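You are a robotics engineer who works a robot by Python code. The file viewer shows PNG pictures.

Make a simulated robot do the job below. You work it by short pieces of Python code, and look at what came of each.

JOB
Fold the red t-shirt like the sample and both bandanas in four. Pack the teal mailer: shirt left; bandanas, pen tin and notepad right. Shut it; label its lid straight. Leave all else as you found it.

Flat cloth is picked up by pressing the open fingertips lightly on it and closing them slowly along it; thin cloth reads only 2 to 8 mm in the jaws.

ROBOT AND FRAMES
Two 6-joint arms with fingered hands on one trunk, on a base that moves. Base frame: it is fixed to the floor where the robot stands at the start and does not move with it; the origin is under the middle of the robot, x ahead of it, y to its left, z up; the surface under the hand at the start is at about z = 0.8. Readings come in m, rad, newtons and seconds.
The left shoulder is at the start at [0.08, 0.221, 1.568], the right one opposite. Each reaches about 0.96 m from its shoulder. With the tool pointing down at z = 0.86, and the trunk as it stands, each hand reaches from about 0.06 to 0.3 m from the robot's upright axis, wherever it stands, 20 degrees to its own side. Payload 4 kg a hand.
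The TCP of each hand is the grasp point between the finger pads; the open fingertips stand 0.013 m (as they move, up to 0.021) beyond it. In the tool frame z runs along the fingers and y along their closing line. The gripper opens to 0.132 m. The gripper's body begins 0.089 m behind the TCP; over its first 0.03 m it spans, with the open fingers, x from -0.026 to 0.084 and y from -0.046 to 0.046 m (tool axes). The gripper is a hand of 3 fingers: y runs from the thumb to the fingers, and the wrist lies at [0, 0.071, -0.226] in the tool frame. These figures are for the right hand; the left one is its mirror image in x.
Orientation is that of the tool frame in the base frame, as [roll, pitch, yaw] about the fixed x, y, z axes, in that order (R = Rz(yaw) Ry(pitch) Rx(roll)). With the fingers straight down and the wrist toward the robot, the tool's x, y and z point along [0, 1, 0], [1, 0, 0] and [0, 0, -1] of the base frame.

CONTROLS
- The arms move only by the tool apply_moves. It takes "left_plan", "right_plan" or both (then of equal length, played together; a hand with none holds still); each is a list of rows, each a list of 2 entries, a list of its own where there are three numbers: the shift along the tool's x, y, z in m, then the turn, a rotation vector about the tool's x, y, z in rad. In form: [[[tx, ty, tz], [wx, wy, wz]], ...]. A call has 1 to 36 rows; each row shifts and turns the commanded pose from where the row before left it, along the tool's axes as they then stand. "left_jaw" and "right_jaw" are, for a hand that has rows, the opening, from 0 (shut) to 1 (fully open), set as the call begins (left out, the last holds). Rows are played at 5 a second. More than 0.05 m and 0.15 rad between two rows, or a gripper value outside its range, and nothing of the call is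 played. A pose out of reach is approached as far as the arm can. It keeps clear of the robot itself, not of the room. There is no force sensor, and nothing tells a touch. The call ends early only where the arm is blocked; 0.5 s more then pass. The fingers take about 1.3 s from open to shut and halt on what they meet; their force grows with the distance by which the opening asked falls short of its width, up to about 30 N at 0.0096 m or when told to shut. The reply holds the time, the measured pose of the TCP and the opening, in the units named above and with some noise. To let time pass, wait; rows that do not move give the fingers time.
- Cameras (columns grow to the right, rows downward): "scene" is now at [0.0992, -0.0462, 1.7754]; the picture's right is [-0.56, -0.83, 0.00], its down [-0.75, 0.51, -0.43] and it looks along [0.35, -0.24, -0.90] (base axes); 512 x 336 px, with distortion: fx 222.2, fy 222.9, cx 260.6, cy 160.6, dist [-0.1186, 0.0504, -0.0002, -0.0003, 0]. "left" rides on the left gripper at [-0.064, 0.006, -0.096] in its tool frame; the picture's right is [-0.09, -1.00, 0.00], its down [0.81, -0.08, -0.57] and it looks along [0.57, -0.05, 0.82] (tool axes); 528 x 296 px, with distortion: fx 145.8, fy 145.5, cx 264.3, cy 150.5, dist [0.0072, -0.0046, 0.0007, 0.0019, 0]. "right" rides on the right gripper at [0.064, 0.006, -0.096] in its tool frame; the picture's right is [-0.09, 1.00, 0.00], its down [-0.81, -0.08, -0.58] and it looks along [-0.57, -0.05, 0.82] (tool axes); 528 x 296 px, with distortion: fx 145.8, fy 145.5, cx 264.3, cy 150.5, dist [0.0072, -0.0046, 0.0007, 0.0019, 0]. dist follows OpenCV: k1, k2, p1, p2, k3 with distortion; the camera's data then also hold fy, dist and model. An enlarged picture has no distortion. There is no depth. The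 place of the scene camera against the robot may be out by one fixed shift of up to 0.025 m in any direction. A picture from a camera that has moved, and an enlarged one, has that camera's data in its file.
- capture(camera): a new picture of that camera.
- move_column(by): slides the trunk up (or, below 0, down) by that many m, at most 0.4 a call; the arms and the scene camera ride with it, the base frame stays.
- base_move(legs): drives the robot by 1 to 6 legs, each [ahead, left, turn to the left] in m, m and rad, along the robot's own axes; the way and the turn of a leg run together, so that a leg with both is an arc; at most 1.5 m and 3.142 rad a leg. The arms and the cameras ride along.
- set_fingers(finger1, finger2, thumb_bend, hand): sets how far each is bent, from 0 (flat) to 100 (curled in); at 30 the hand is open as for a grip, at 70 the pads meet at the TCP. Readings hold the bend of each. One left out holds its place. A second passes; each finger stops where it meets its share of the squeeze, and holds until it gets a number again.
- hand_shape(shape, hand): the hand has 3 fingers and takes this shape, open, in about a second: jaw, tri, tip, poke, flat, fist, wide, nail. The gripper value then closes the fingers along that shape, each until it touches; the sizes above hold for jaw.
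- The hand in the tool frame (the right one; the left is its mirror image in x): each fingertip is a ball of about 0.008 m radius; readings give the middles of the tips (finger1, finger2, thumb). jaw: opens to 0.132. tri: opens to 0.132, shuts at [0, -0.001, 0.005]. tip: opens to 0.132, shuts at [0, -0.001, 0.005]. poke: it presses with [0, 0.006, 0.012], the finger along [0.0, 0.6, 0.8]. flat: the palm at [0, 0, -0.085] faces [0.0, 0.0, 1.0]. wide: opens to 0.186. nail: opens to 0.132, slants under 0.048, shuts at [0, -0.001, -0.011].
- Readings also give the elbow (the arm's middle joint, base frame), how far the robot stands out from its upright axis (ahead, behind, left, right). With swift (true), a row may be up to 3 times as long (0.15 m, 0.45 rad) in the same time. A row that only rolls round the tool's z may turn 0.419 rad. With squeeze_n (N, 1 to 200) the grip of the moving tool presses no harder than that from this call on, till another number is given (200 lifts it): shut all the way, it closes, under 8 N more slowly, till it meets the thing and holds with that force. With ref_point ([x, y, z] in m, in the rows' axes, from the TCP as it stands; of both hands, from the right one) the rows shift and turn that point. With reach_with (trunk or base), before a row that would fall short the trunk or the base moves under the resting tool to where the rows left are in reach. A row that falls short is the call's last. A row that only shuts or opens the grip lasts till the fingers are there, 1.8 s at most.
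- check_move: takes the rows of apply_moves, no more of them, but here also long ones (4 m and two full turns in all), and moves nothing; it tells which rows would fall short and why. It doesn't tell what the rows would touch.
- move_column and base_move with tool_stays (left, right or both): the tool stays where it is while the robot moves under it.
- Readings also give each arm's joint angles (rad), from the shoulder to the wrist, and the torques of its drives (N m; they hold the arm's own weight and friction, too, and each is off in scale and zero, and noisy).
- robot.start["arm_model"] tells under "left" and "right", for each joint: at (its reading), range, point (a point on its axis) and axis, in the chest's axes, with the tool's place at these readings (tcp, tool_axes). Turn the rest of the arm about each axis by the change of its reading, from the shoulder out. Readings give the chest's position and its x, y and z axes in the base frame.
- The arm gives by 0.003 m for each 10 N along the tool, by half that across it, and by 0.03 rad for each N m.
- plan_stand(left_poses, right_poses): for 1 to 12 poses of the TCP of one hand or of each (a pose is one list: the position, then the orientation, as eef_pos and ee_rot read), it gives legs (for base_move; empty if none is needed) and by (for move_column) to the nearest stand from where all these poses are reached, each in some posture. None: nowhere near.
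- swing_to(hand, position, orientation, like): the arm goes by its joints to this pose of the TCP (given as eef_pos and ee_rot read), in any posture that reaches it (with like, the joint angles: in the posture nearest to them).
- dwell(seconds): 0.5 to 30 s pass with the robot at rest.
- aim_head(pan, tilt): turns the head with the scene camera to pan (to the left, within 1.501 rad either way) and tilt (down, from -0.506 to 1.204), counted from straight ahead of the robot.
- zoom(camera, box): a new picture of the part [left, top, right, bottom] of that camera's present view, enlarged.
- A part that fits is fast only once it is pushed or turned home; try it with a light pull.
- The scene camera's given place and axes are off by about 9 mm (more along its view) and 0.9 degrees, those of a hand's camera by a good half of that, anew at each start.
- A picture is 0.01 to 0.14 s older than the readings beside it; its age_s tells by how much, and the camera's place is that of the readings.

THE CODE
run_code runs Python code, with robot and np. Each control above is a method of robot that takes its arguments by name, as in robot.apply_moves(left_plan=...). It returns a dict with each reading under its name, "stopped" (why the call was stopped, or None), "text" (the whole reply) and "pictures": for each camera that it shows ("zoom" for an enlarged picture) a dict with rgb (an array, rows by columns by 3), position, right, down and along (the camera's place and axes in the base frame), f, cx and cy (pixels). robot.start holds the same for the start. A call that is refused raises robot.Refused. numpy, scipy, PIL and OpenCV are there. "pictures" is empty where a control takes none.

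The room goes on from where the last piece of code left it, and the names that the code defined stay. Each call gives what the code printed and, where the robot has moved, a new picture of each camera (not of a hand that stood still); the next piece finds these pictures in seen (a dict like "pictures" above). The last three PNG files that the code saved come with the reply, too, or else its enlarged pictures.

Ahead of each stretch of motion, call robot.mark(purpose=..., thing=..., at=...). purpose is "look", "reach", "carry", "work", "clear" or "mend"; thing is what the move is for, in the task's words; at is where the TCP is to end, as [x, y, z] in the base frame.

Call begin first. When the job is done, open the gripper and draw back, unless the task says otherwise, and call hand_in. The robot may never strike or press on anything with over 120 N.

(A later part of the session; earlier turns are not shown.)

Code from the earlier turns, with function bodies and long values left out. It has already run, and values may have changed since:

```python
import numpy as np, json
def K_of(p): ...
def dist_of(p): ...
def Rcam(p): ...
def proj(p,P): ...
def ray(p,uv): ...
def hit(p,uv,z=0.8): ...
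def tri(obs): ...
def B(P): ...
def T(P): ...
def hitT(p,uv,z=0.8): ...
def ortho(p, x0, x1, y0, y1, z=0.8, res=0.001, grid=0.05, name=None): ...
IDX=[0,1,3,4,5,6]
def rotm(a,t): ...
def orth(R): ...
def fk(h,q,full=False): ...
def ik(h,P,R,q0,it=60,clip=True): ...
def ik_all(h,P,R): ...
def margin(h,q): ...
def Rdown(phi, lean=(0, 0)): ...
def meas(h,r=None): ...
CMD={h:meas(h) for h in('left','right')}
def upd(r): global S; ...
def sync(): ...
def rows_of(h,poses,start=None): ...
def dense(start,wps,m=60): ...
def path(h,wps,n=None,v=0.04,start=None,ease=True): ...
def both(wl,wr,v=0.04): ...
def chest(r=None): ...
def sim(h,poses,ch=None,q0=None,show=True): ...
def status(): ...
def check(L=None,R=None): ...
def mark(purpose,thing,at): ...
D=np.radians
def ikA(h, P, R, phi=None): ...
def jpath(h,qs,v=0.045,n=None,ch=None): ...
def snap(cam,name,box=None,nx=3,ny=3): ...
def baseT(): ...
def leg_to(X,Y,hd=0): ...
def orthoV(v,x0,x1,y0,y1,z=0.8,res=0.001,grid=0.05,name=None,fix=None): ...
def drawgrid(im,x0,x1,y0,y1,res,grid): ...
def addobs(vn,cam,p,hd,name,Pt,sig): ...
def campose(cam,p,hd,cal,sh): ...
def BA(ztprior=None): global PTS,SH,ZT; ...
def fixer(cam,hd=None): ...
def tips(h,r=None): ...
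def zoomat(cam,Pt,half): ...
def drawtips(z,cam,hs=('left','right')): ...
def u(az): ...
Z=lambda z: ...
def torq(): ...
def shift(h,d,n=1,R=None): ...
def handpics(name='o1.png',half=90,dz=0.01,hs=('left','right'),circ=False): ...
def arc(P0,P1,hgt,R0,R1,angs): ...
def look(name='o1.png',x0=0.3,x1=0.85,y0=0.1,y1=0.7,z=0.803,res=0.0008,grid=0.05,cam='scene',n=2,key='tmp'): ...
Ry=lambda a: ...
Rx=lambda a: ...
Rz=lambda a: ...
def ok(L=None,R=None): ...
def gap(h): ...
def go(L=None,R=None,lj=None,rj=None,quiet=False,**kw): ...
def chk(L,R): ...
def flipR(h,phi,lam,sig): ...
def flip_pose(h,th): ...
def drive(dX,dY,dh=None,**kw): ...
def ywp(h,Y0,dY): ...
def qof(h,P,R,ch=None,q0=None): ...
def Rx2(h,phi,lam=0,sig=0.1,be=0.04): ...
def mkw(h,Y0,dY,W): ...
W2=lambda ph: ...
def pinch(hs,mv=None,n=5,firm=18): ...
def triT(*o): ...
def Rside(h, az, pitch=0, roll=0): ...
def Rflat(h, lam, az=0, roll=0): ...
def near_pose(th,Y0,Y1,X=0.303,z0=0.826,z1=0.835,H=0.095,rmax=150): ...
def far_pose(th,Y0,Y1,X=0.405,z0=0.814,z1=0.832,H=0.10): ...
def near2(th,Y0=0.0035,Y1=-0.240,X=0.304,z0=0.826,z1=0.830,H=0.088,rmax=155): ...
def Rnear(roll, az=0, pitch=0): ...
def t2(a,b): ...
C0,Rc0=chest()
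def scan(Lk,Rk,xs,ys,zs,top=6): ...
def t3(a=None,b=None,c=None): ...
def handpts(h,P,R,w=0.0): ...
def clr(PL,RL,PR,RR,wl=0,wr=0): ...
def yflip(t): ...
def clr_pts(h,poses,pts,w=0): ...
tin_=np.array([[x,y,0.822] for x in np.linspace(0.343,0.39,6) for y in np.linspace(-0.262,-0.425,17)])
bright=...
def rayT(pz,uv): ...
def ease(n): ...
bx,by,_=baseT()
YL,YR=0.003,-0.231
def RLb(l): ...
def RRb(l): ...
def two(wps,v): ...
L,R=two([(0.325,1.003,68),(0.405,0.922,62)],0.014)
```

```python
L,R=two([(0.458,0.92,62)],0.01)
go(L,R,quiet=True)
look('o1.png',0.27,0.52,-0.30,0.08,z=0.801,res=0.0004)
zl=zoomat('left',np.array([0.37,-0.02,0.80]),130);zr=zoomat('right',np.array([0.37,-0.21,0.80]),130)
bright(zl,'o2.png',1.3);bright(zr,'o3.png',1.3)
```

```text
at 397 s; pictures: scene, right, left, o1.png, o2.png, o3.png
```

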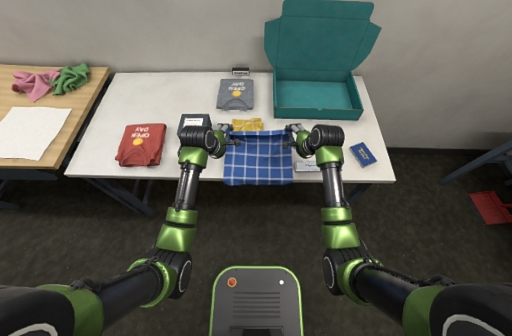

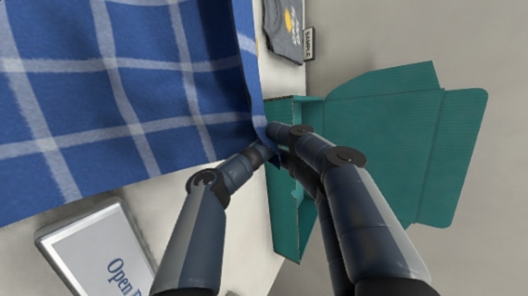

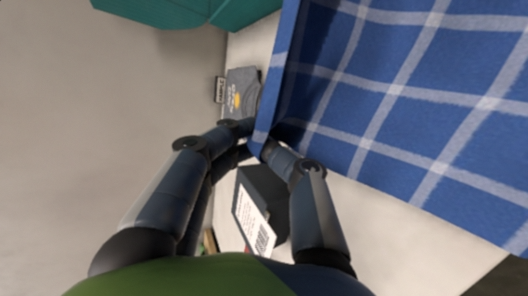

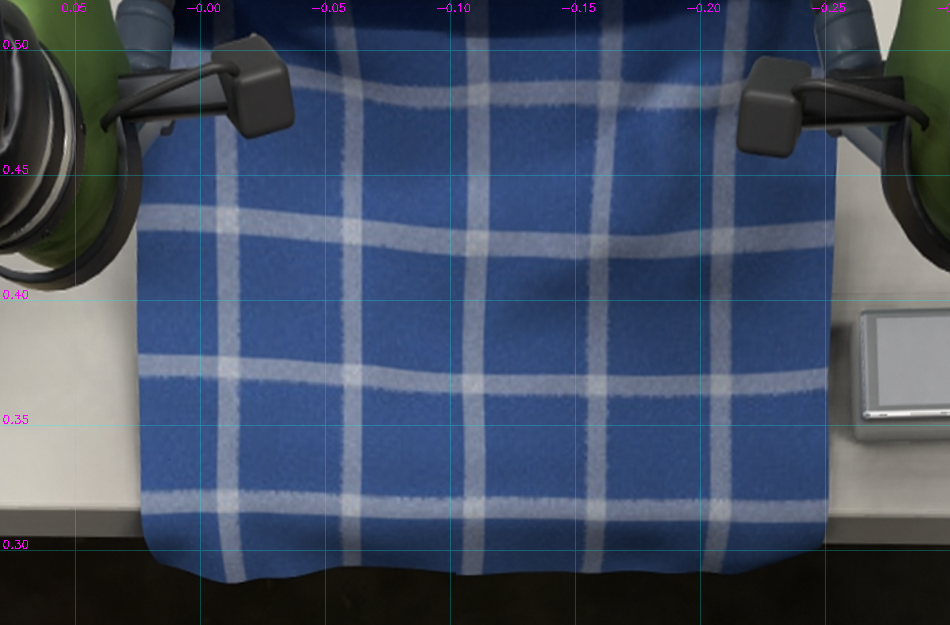

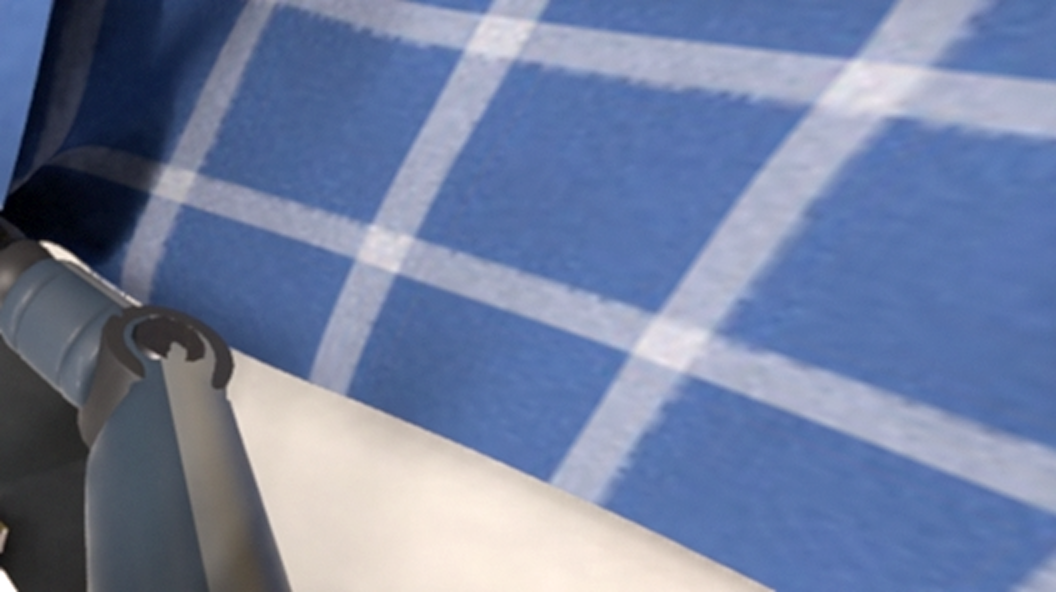

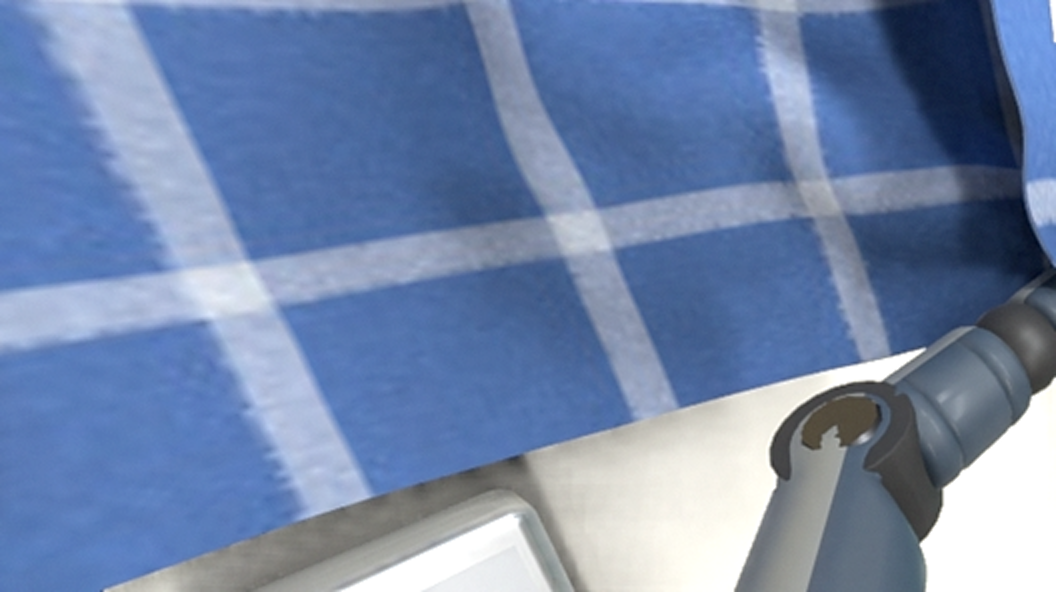

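```python
mark('work','blue bandana, first fold',[0.306,-0.231,0.822])
L1,R1=two([(0.467,0.92,62)],0.01)
go(L1,R1,quiet=True)
L,R=two([(0.41,0.912,62),(0.35,0.872,64),(0.308,0.823,68)],0.014)
if ok(L,R):
    go(L,R)
    look('o1.png',0.25,0.48,-0.30,0.08,z=0.805,res=0.0004)
    zl=zoomat('left',np.array([0.32,-0.0,0.80]),130);zr=zoomat('right',np.array([0.32,-0.23,0.80]),130)
    bright(zl,'o2.png',1.3);bright(zr,'o3.png',1.3)
```

```text
left P [0.3088, 0.0013, 0.8228] dP(mm) [ 0.8 -1.7 -0.2] dR [ 0.003  0.003 -0.003] w 0.0 q [-0.201 -0.319  1.833  0.182 -1.028  0.021]
right P [0.3092, -0.2291, 0.8216] dP(mm) [ 1.2  1.9 -1.4] dR [-0.003 -0.     0.002] w 0.0003 q [-0.072 -0.307  1.815  0.311 -1.086 -0.272]
t 401.3 stopped None chest [-0.197 -0.111  1.399]
at 401 s; pictures: scene, right, left, o1.png, o2.png, o3.png
```

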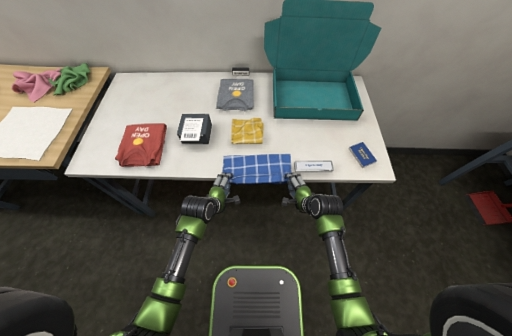

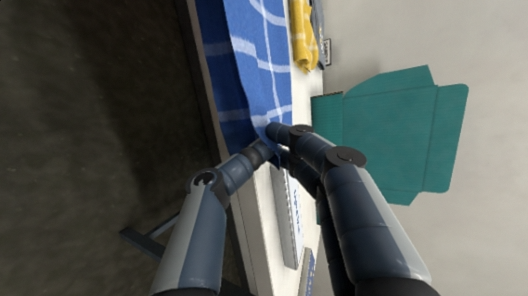

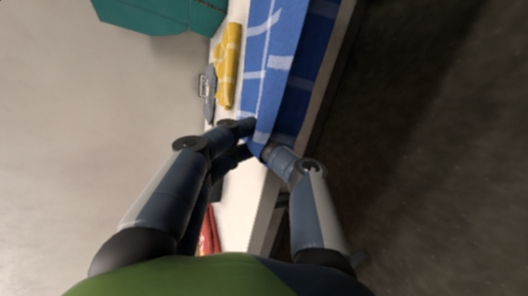

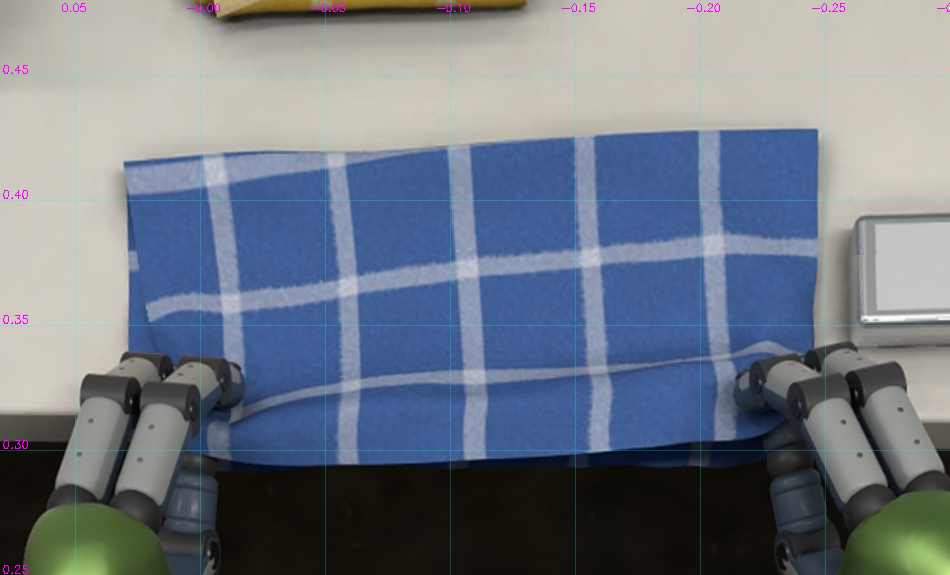

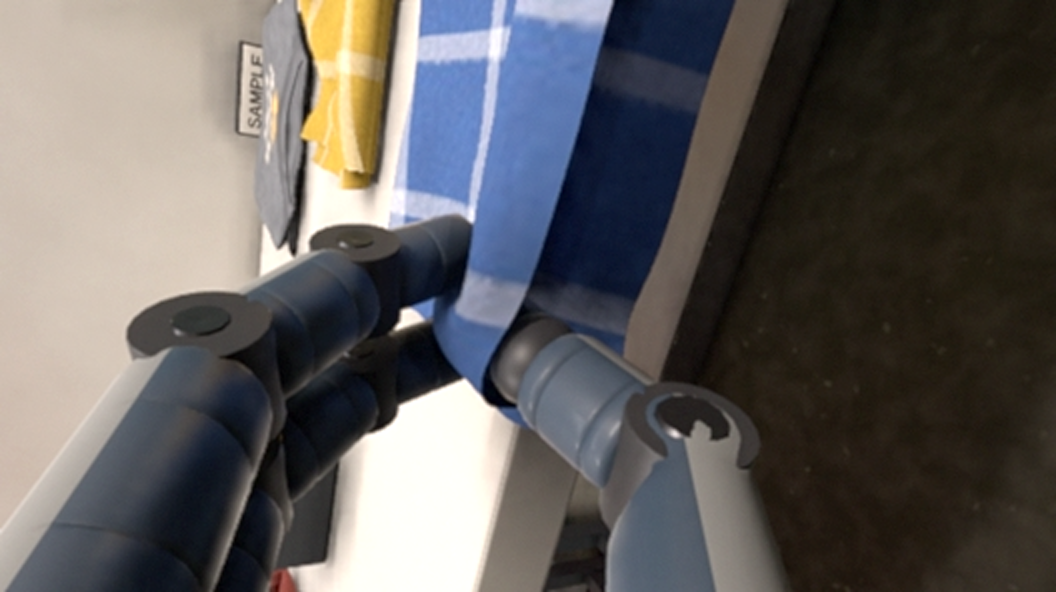

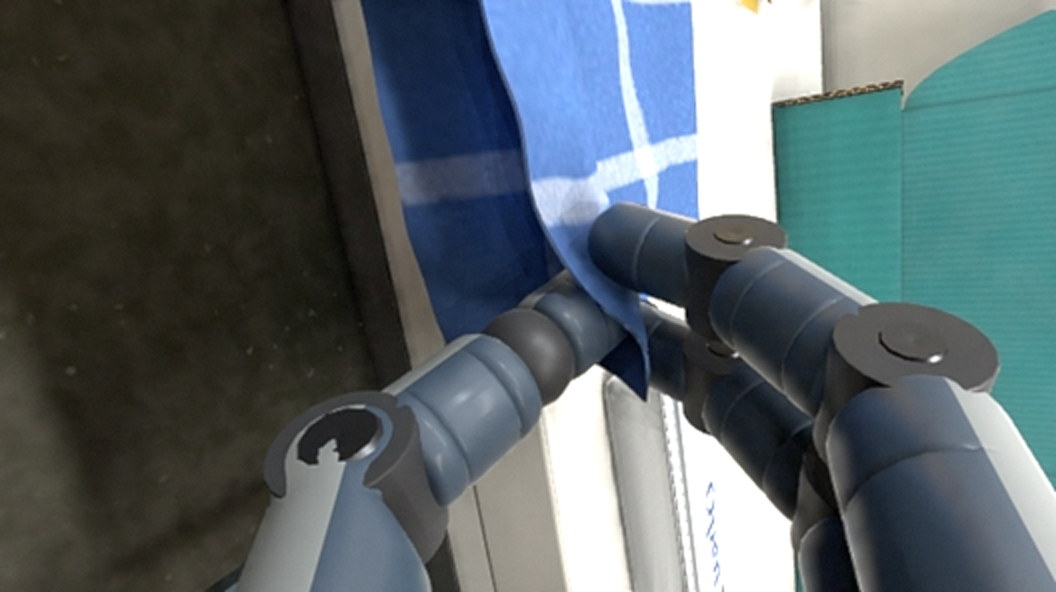

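```python
mark('work','blue bandana, first fold',[0.326,0.004,0.822])
L,R=both([(np.array([0.345,-0.004,0.862]),RLb(66)),(np.array([0.378,-0.009,0.874]),RLb(64)),(np.array([0.362,-0.003,0.85]),RLb(62)),(np.array([0.326,0.004,0.826]),RLb(60))],[(np.array([0.312,-0.231,0.828]),RRb(68)),(np.array([0.307,-0.231,0.82]),RRb(68))],v=0.014)
print([round(np.linalg.norm(a[0]-b[0]),3) for a,b in zip(L,R)])
tb_=np.array([[x,y,0.799] for x in np.linspace(0.316,0.45,15) for y in np.linspace(-0.3,0.1,41)])
print(clr_pts('left',L,tb_))
if ok(L,R):
    go(L,R)
    look('o1.png',0.25,0.48,-0.30,0.08,z=0.805,res=0.0004)
```

```text
[np.float64(0.233), np.float64(0.233), np.float64(0.232), np.float64(0.232), np.float64(0.232), np.float64(0.232), np.float64(0.233), np.float64(0.235), np.float64(0.236), np.float64(0.236), np.float64(0.235), np.float64(0.235), np.float64(0.235), np.float64(0.235), np.float64(0.235), np.float64(0.236), np.float64(0.236)]
0.006
left P [0.3261, 0.0026, 0.8266] dP(mm) [ 0.1 -1.4  0.6] dR [ 0.003 -0.    -0.004] w 0.0 q [-0.188 -0.225  1.836  0.161 -1.262  0.052]
right P [0.3086, -0.2287, 0.8198] dP(mm) [ 1.6  2.3 -0.2] dR [-0.002 -0.     0.003] w 0.0003 q [-0.073 -0.307  1.805  0.312 -1.077 -0.274]
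t 405.2 stopped None chest [-0.197 -0.111  1.399]
at 406 s; pictures: scene, right, left, o1.png
```

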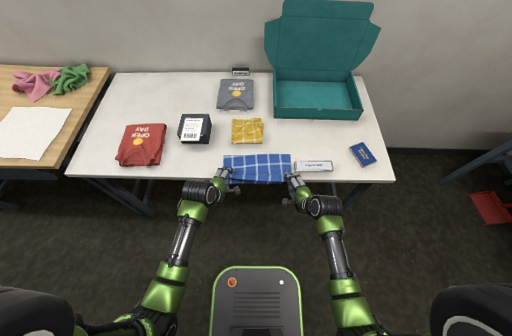

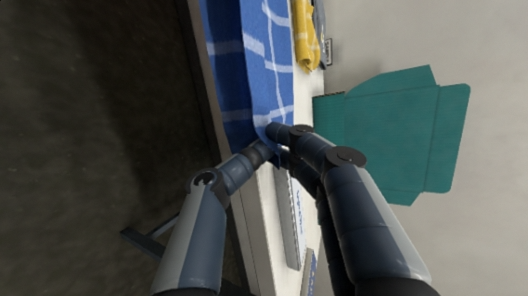

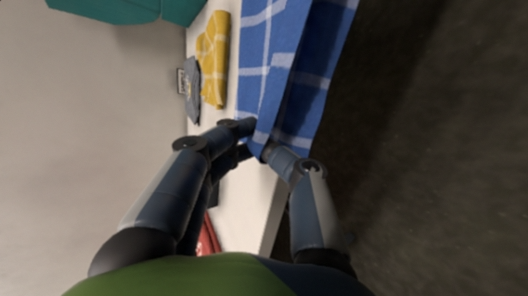

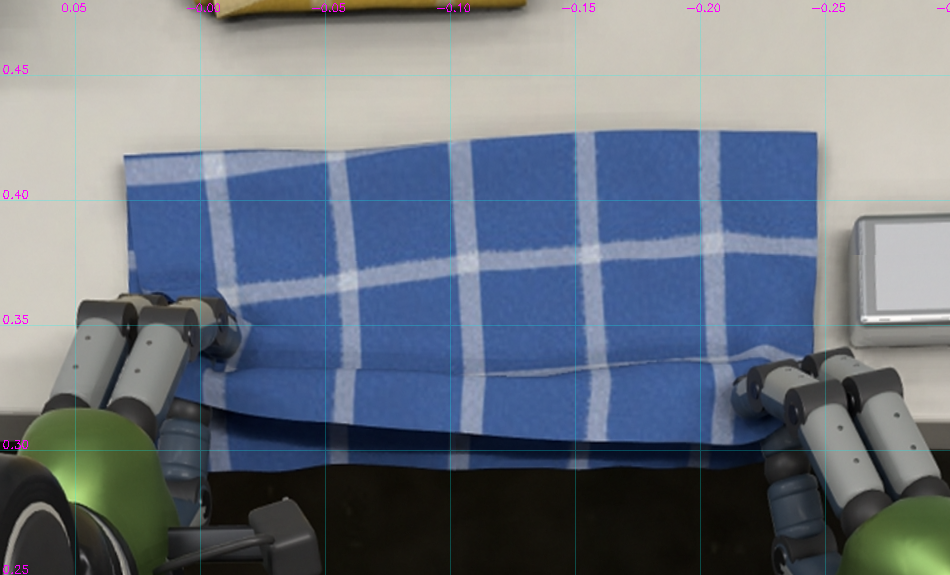

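```python
def keys(le=(0.15,-0.1),letop=(0.3,-0.35),phi=85):
    Lk=[(np.array([0.408,-0.215,0.813]),Rdown(D(phi),(0.05,0))),(np.array([0.44,-0.23,0.95]),Rdown(D(phi),le)),(np.array([0.505,-0.26,1.09]),Rdown(D(phi),letop)),(np.array([0.565,-0.335,1.07]),Rdown(D(phi),letop)),(np.array([0.565,-0.205,0.935]),Rdown(D(phi),le)),(np.array([0.565,-0.30,0.825]),Rdown(D(phi),(0,0)))]
    Rk=[(np.array([0.303,-0.227,0.795]),Rflat('right',75,25,0)),(np.array([0.34,-0.24,0.945]),Rflat('right',72,25,0)),(np.array([0.405,-0.27,1.08]),Rflat('right',75,25,0)),(np.array([0.465,-0.34,1.06]),Rflat('right',72,25,0)),(np.array([0.465,-0.21,0.93]),Rflat('right',58,25,0)),(np.array([0.465,-0.31,0.825]),Rflat('right',44,25,0))]
    return Lk,Rk
Lk,Rk=keys()
print([clr(*a,*b) for a,b in zip(Lk,Rk)])
o=scan(Lk,Rk,[-0.2,-0.15,-0.1,-0.05],[-0.35,-0.28,-0.2,-0.11],[1.4,1.47,1.54],top=10)
for b in ([-0.1,-0.28,1.47],[-0.197,-0.11,1.4],o[0][1:]):
    ch=(np.array(b),Rc0)
    print(sim('left',Lk,ch)[:,IDX].round(2));print(sim('right',Rk,ch)[:,IDX].round(2))
```

```text
[(np.float64(0.065), 0, 12), (np.float64(0.06), 0, 12), (np.float64(0.061), 0, 12), (np.float64(0.059), 0, 12), (np.float64(0.057), 0, 12), (np.float64(0.057), 0, 12)]
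[(np.float64(0.261), -0.05, -0.35, 1.47), (np.float64(0.255), -0.05, -0.28, 1.47), (np.float64(0.212), -0.1, -0.28, 1.4), (np.float64(0.173), -0.1, -0.35, 1.4), (np.float64(0.15), -0.05, -0.35, 1.4), (np.float64(0.105), -0.05, -0.28, 1.4), (np.float64(0.02), -0.05, -0.2, 1.4), (np.float64(-0.699), -0.05, -0.2, 1.47), (np.float64(-0.776), -0.05, -0.11, 1.4), (np.float64(-0.789), -0.1, -0.2, 1.4)]
left n 6 err 0.0311 margin 0.13 q_end [-0.283  0.893  0.167  0.787 -1.047  1.369]
[[-0.2   0.16  1.32  0.69 -1.39  1.57]
 [-0.18  0.18  1.67  0.76 -1.59  1.73]
 [-0.13  0.35  1.75  1.   -1.61  1.79]
 [-0.25  0.51  1.42  0.95 -1.43  1.72]
 [-0.1   0.53  1.11  0.78 -1.5   1.52]
 [-0.28  0.89  0.17  0.79 -1.05  1.37]]
right n 6 err 0.0000 margin 0.35 q_end [-0.351  0.116  1.371  0.008 -1.418 -0.085]
[[-0.91 -0.25  1.4  -0.45 -0.64  0.77]
 [-0.75 -0.32  1.95 -0.19 -1.09  0.36]
 [-0.53 -0.2   2.21 -0.05 -1.4   0.08]
 [-0.24 -0.11  2.1   0.11 -1.44 -0.18]
 [-0.57  0.09  1.62 -0.04 -1.4   0.13]
 [-0.35  0.12  1.37  0.01 -1.42 -0.09]]
left n 6 err 0.1275 margin 0.00 q_end [-0.46   1.122  0.035  0.667 -0.936  1.65 ]
[[-0.46  0.62  0.83  0.67 -1.21  1.75]
 [-0.44  0.62  1.2   0.68 -1.4   1.89]
 [-0.38  0.77  1.23  0.87 -1.37  1.85]
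 [-0.45  1.15  0.43  0.97 -1.06  1.54]
 [-0.33  1.21  0.03  0.84 -1.04  1.4 ]
 [-0.46  1.12  0.03  0.67 -0.94  1.65]]
right n 6 err 0.0000 margin 0.32 q_end [ 0.053  0.3    1.329  0.034 -1.569 -0.488]
[[-0.07 -0.32  1.67  0.29 -0.8  -0.51]
 [-0.03 -0.24  2.08  0.22 -1.33 -0.41]
 [ 0.07  0.04  2.19  0.29 -1.68 -0.4 ]
 [ 0.22  0.21  1.94  0.33 -1.68 -0.54]
 [-0.12  0.2   1.68  0.1  -1.58 -0.3 ]
 [ 0.05  0.3   1.33  0.03 -1.57 -0.49]]
left n 6 err 0.0000 margin 0.26 q_end [-0.186  0.569  0.741  0.722 -1.311  1.475]
[[-0.05  0.    1.52  0.69 -1.52  1.47]
 [-0.03  0.03  1.85  0.8  -1.72  1.64]
 [ 0.02  0.22  1.94  1.07 -1.75  1.78]
 [-0.13  0.35  1.68  0.99 -1.57  1.74]
 [ 0.03  0.36  1.37  0.8  -1.65  1.5 ]
 [-0.19  0.57  0.74  0.72 -1.31  1.48]]
right n 6 err 0.0000 margin 0.36 q_end [-0.558  0.076  1.42  -0.007 -1.427  0.123]
[[-1.21 -0.16  1.32 -0.6  -0.79  1.13]
 [-1.06 -0.26  1.89 -0.34 -1.18  0.68]
 [-0.82 -0.19  2.2  -0.22 -1.44  0.35]
 [-0.51 -0.17  2.15 -0.04 -1.43  0.07]
 [-0.78  0.1   1.6  -0.1  -1.41  0.34]
 [-0.56  0.08  1.42 -0.01 -1.43  0.12]]
at 406 s; pictures: none, as the robot has not moved
```

```python
mark('clear','blue bandana',[0.27,0.004,0.86])
go(path('left',[(np.array([0.312,0.005,0.822]),RLb(64))],n=3),path('right',[(np.array([0.304,-0.231,0.815]),RRb(70))],n=3),quiet=True)
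go(shift('left',[-0.002,0,0.002],2),shift('right',[-0.002,0,0.001],2),lj=0.022/0.132,rj=0.022/0.132,quiet=True)
RN=Rflat('right',76,25,0)
L,R=both([(np.array([0.28,0.012,0.822]),RLb(64)),(np.array([0.265,0.012,0.845]),RLb(60)),(np.array([0.275,0.008,0.885]),Rflat('left',50,10,25))],[(np.array([0.278,-0.24,0.812]),RRb(72)),(np.array([0.262,-0.245,0.80]),RN),(np.array([0.266,-0.243,0.791]),RN)],v=0.02)
if ok(L,R):
    go(L,R)
    look('o1.png',0.25,0.48,-0.30,0.08,z=0.803,res=0.0004)
    zr=zoomat('right',np.array([0.305,-0.225,0.79]),110);bright(zr,'o2.png',1.3)
    zs=zoomat('scene',np.array([0.305,-0.215,0.79]),22);bright(zs,'o3.png',1.3)
```

```text
left P [0.2755, 0.0066, 0.8848] dP(mm) [ 0.5 -1.4 -0.2] dR [ 0.001  0.002 -0.001] w 0.0232 q [-0.194 -0.274  2.114  0.271 -1.613  0.372]
right P [0.2665, -0.2409, 0.7909] dP(mm) [ 0.5  2.1 -0.1] dR [0.002 0.001 0.004] w 0.0225 q [-0.017 -0.421  1.723  0.363 -0.747 -0.616]
t 410.3 stopped None chest [-0.196 -0.111  1.399]
at 410 s; pictures: scene, right, left, o1.png, o2.png, o3.png
```

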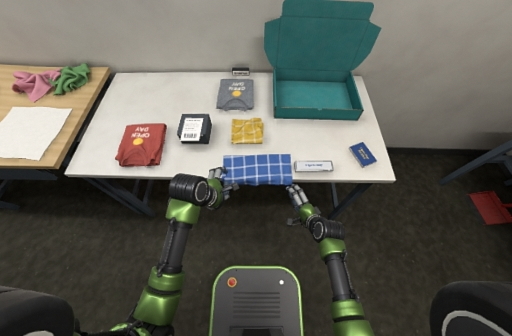

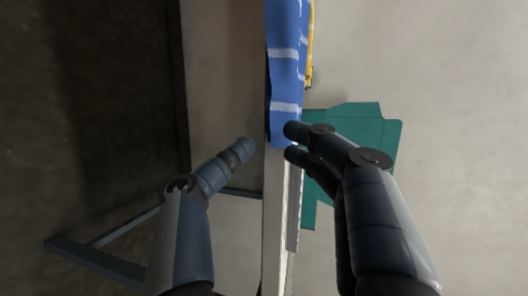

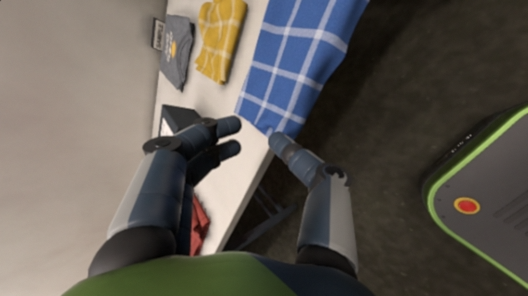

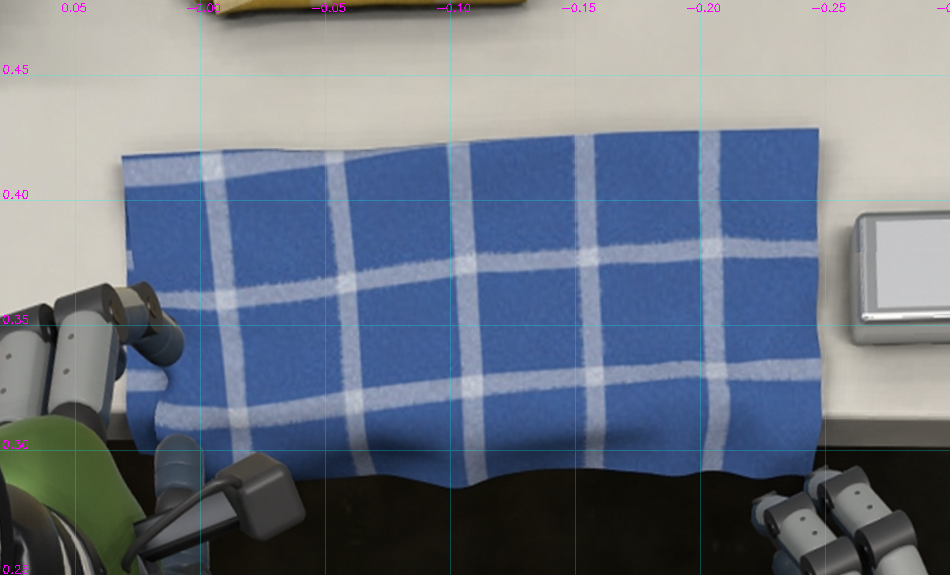

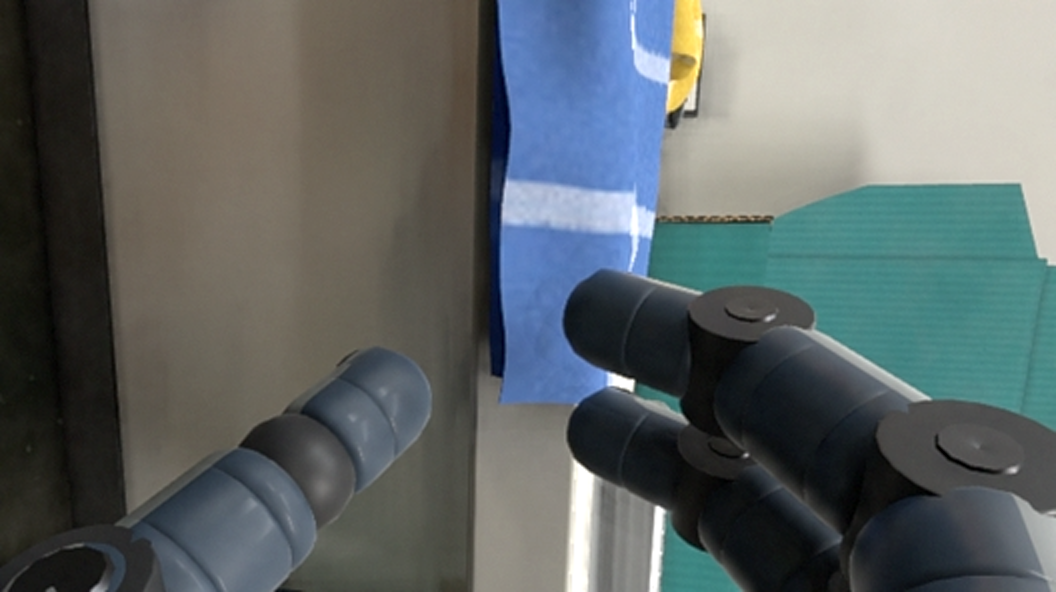

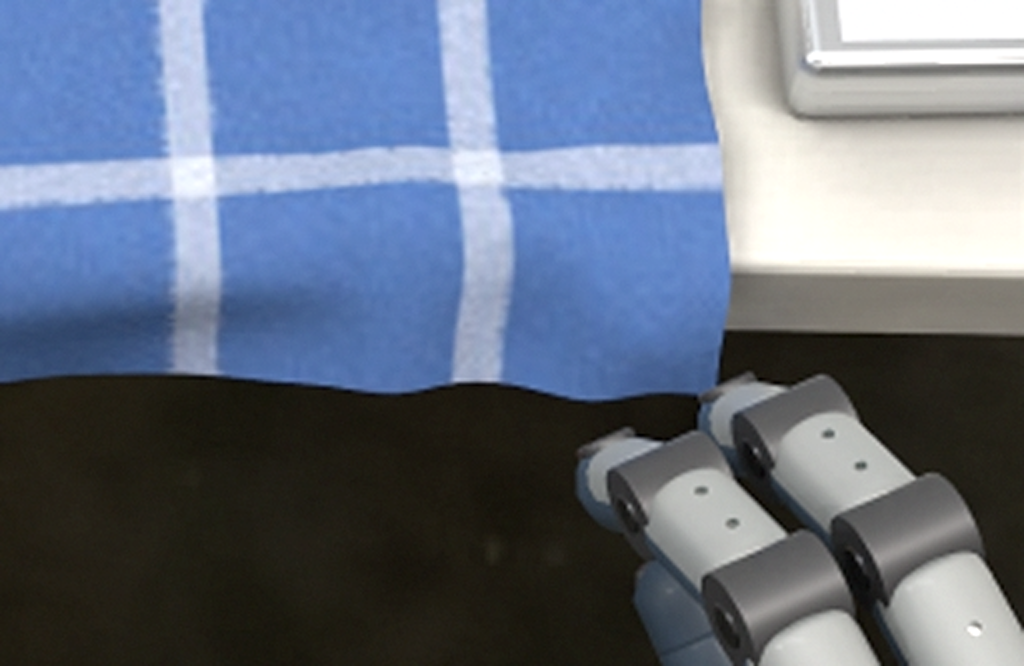

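```python
zl=None;t3((717,396),(502,402));t3((478,383),(503,200))
PN=np.array([0.3095,-0.226,0.790])
mark('reach','blue bandana, open corners',PN)
go(None,shift('right',[0.004,0.002,0],2),rj=0.045/0.132,quiet=True)
go(None,path('right',[(PN,RN)],v=0.012),quiet=True)
print(tips('right'))
zr=zoomat('right',np.array([0.305,-0.225,0.785]),110);bright(zr,'o1.png',1.3)
```

```text
[ 0.297 -0.247  0.786] [array([-2.8, -0.3]), array([0.1, 2.3])]
[ 0.3   -0.206  0.784] [array([-2. ,  0.4]), array([0.3, 1.8])]
[[ 0.317 -0.208  0.817]
 [ 0.327 -0.229  0.816]
 [ 0.306 -0.225  0.758]]
at 413 s; pictures: scene, right, o1.png
```

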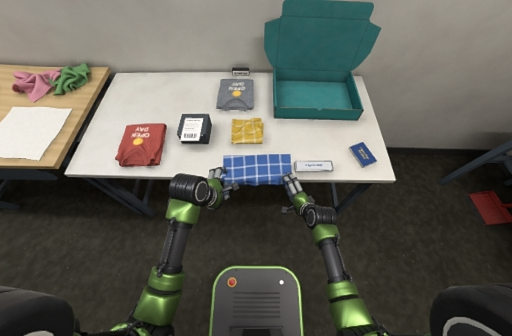

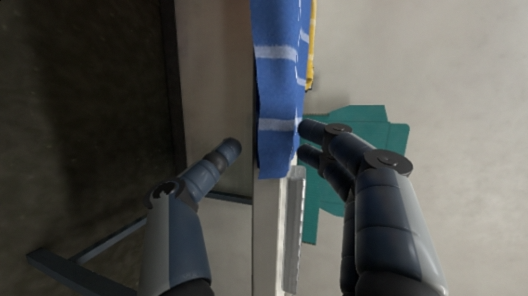

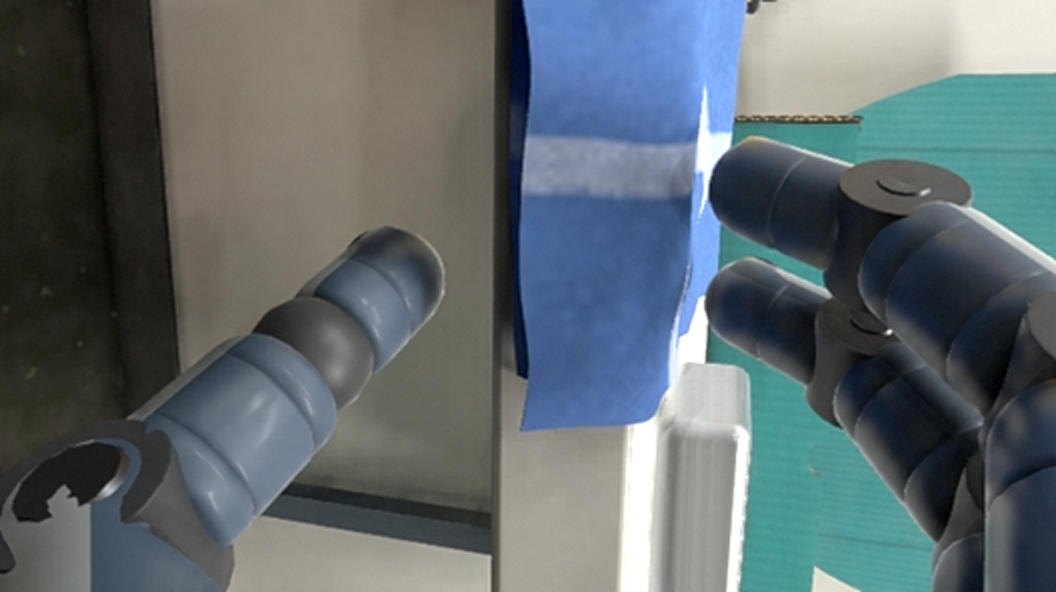

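```python
pinch(['right'],mv={'right':[-0.004,0,0.0145]},n=8,firm=25)
print(tips('right'))
zr=zoomat('right',np.array([0.305,-0.225,0.80]),90);bright(zr,'o1.png',1.4)
zs=zoomat('scene',np.array([0.305,-0.215,0.80]),22);bright(zs,'o2.png',1.3)
```

```text
slow [array([31.5, 32.7])]
firm [array([26.6, 31.9])]
[[ 0.304 -0.213  0.804]
 [ 0.32  -0.232  0.808]
 [ 0.305 -0.226  0.777]]
at 416 s; pictures: scene, right, o1.png, o2.png
```

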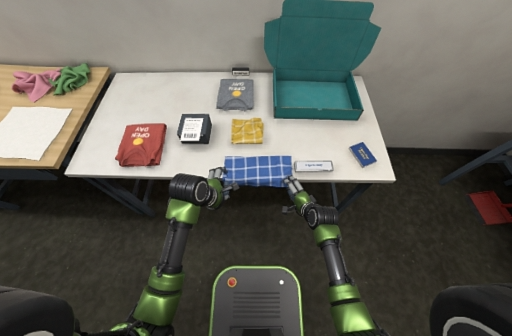

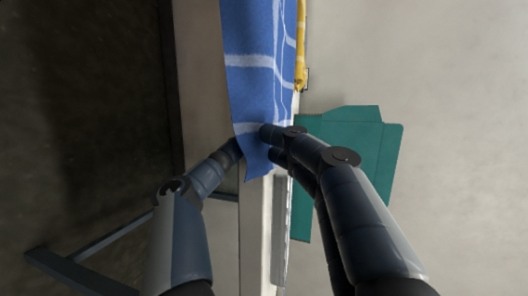

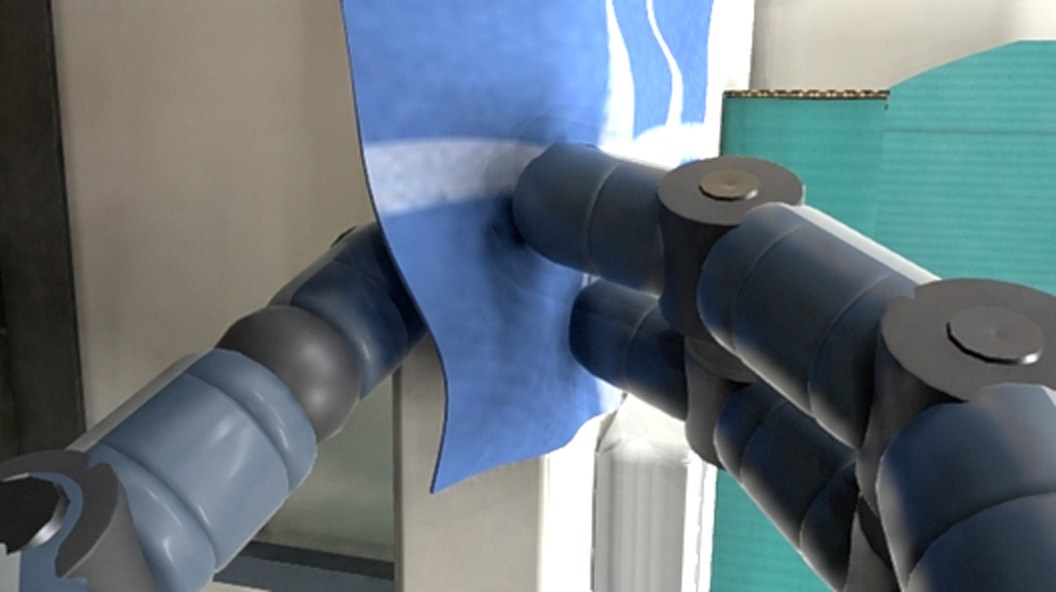

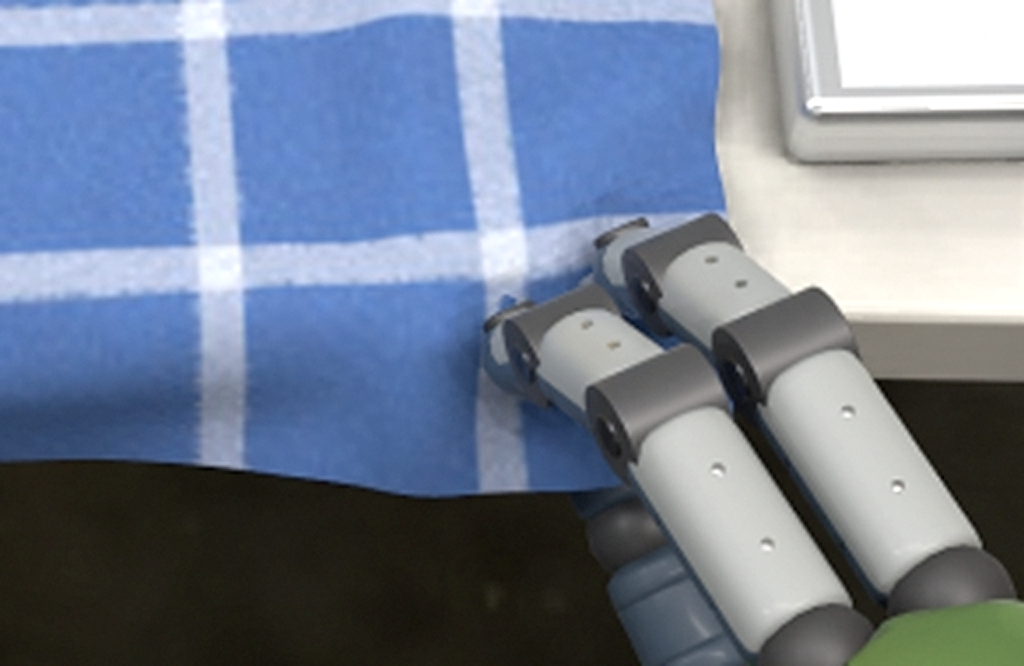

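```python
mark('mend','blue bandana, open corners',CMD['right'][0]+[-0.004,0,0.002])
go(None,shift('right',[-0.004,0,0.002],4),rj=0,squeeze_n=7.5,quiet=True);print(gap('right'),tips('right'))
zr=zoomat('right',np.array([0.305,-0.225,0.80]),90);bright(zr,'o1.png',1.4)
```

```text
[16.5 19.3] [[ 0.301 -0.212  0.806]
 [ 0.313 -0.233  0.808]
 [ 0.301 -0.225  0.79 ]]
at 418 s; pictures: scene, right, o1.png
```

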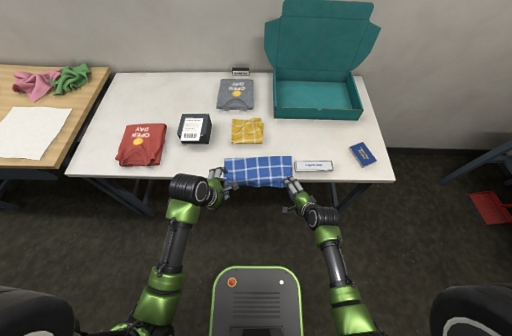

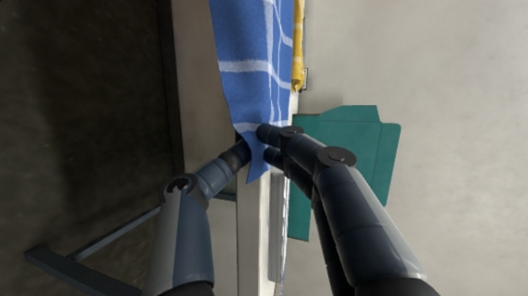

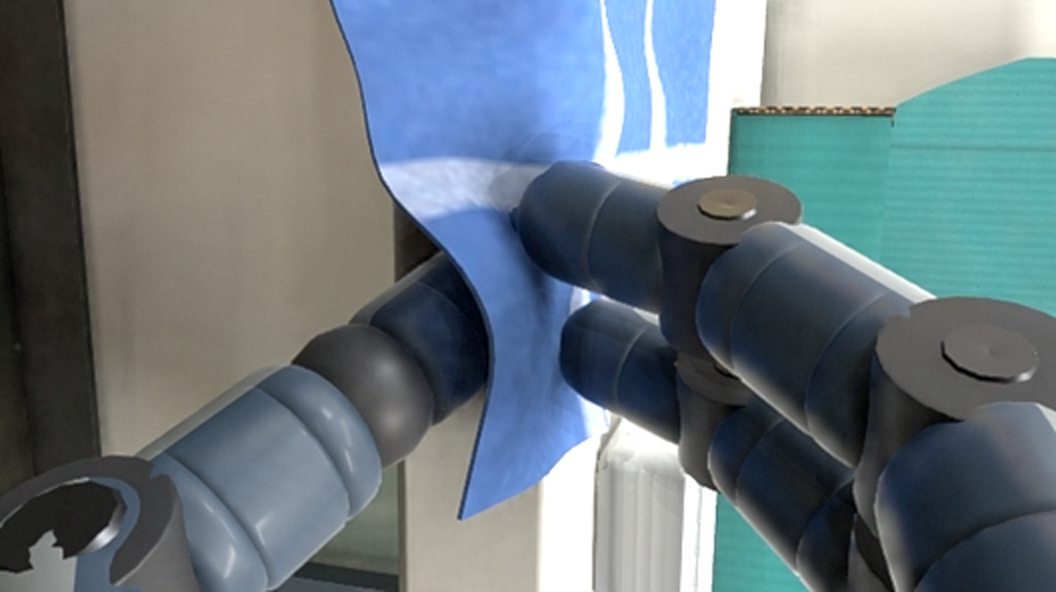

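```python
go(None,shift('right',[0,0,0.005],3),rj=0,squeeze_n=7.5,quiet=True);print(gap('right'))
go(None,shift('right',[0.002,0,0.012],3),rj=0,squeeze_n=25,quiet=True);print(gap('right'),tips('right'))
zr=zoomat('right',meas('right')[0],90);bright(zr,'o1.png',1.6)
zs=zoomat('scene',np.array([0.33,-0.215,0.80]),30);bright(zs,'o2.png',1.3)
```

```text
[16.7 15.9]
[14.  11.2] [[ 0.3   -0.211  0.821]
 [ 0.309 -0.233  0.819]
 [ 0.301 -0.224  0.808]]
at 420 s; pictures: scene, right, o1.png, o2.png
```

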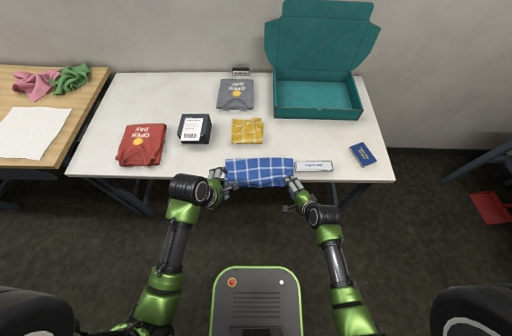

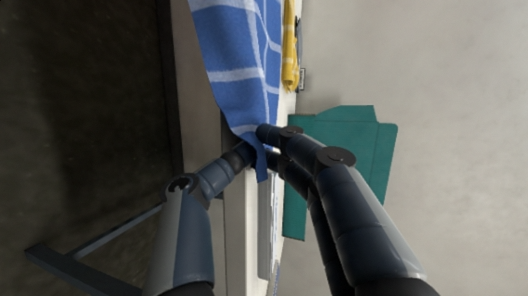

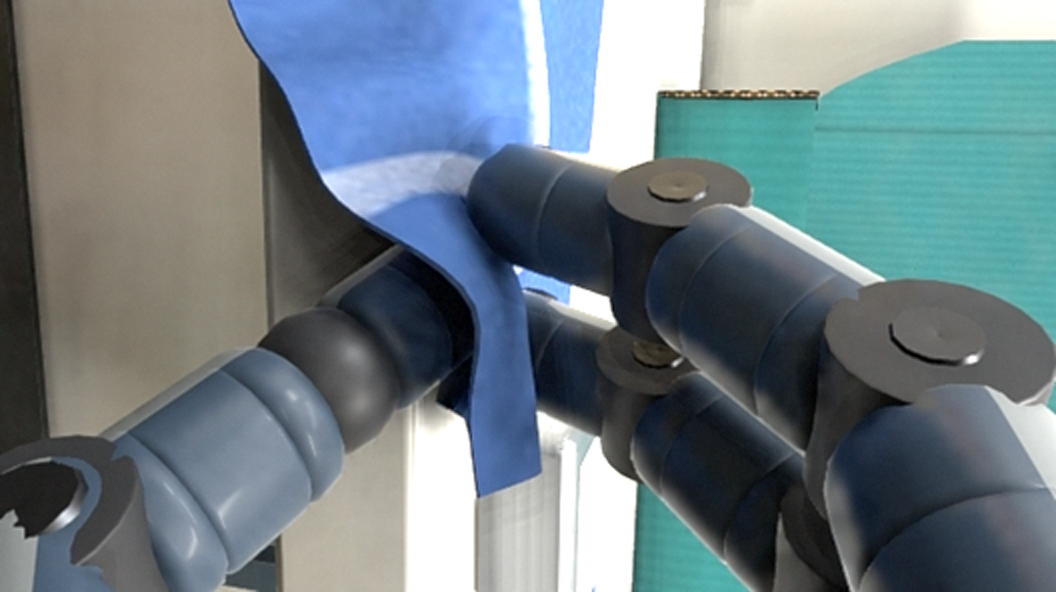

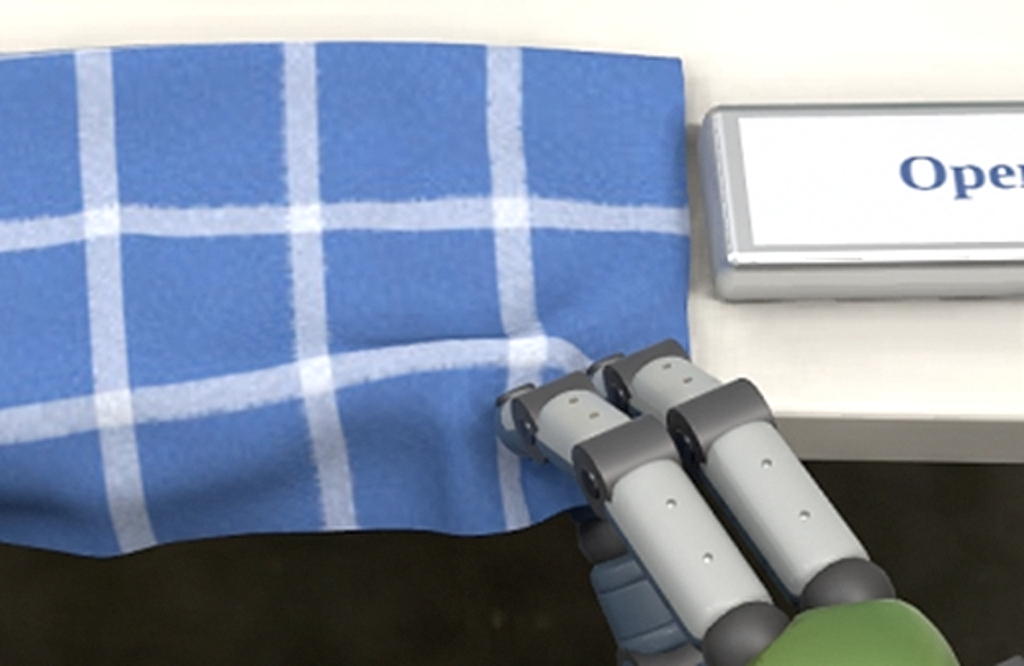

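```python
look('o1.png',0.25,0.48,-0.30,0.08,z=0.803,res=0.0004);status()
```

```text
left P [0.2744, 0.0068, 0.887] dP(mm) [-0.6 -1.2  2. ] dR [ 0.001  0.002 -0.001] w 0.0232 q [-0.194 -0.276  2.115  0.271 -1.614  0.372]
right P [0.3024, -0.2239, 0.8233] dP(mm) [-1.1  2.1 -0.9] dR [0.001 0.002 0.004] w 0.0049 q [-0.086 -0.353  1.777  0.276 -0.845 -0.473]
t 419.8 stopped None chest [-0.197 -0.111  1.399]
at 420 s; pictures: o1.png
```

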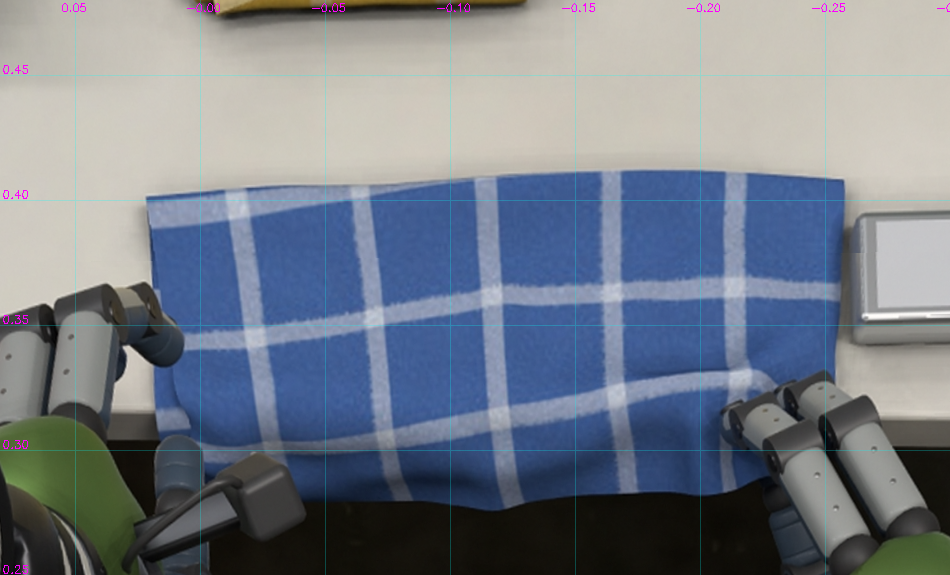

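```python
PF=np.array([0.388,-0.2195,0.8135]);RF=Rdown(D(112),(0,0))
L=path('left',[(np.array([0.355,-0.09,0.885]),Rdown(D(70),(0.3,-0.1))),(PF+[0,0.003,0.035],RF)],v=0.04)
sim('left',L+[(PF,RF)]);print(min(clr(*a,*CMD['right'],0.036,0)[0] for a in L+[(PF,RF)]),clr_pts('left',[(PF,RF)],tin_,0.036))
mark('reach','blue bandana, closed corner',PF)
if ok(L):
    go(L,lj=0.036/0.132)
    zl=zoomat('left',PF-Z(0.01),100);bright(zl,'o1.png',1.2)
    look('o2.png',0.33,0.45,-0.29,-0.15,z=0.806,res=0.0002,cam='left',grid=0.01)
    print(tips('left'))
```

```text
left n 16 err 0.0000 margin 0.29 q_end [-0.506  0.491  1.048  0.495 -1.023  2.31 ]
0.04 0.003
left P [0.3872, -0.2183, 0.8487] dP(mm) [-0.8 -1.8  0.2] dR [ 0.     0.003 -0.005] w 0.0359 q [-0.504  0.463  1.204  0.466 -1.138  2.374]
right P [0.3024, -0.2245, 0.8236] dP(mm) [-1.1  1.5 -0.6] dR [0.001 0.002 0.004] w 0.0049 q [-0.086 -0.354  1.78   0.276 -0.845 -0.473]
t 423.4 stopped None chest [-0.196 -0.112  1.399]
[[ 0.389 -0.19   0.844]
 [ 0.366 -0.199  0.844]
 [ 0.397 -0.245  0.844]]
at 423 s; pictures: scene, left, o1.png, o2.png
```

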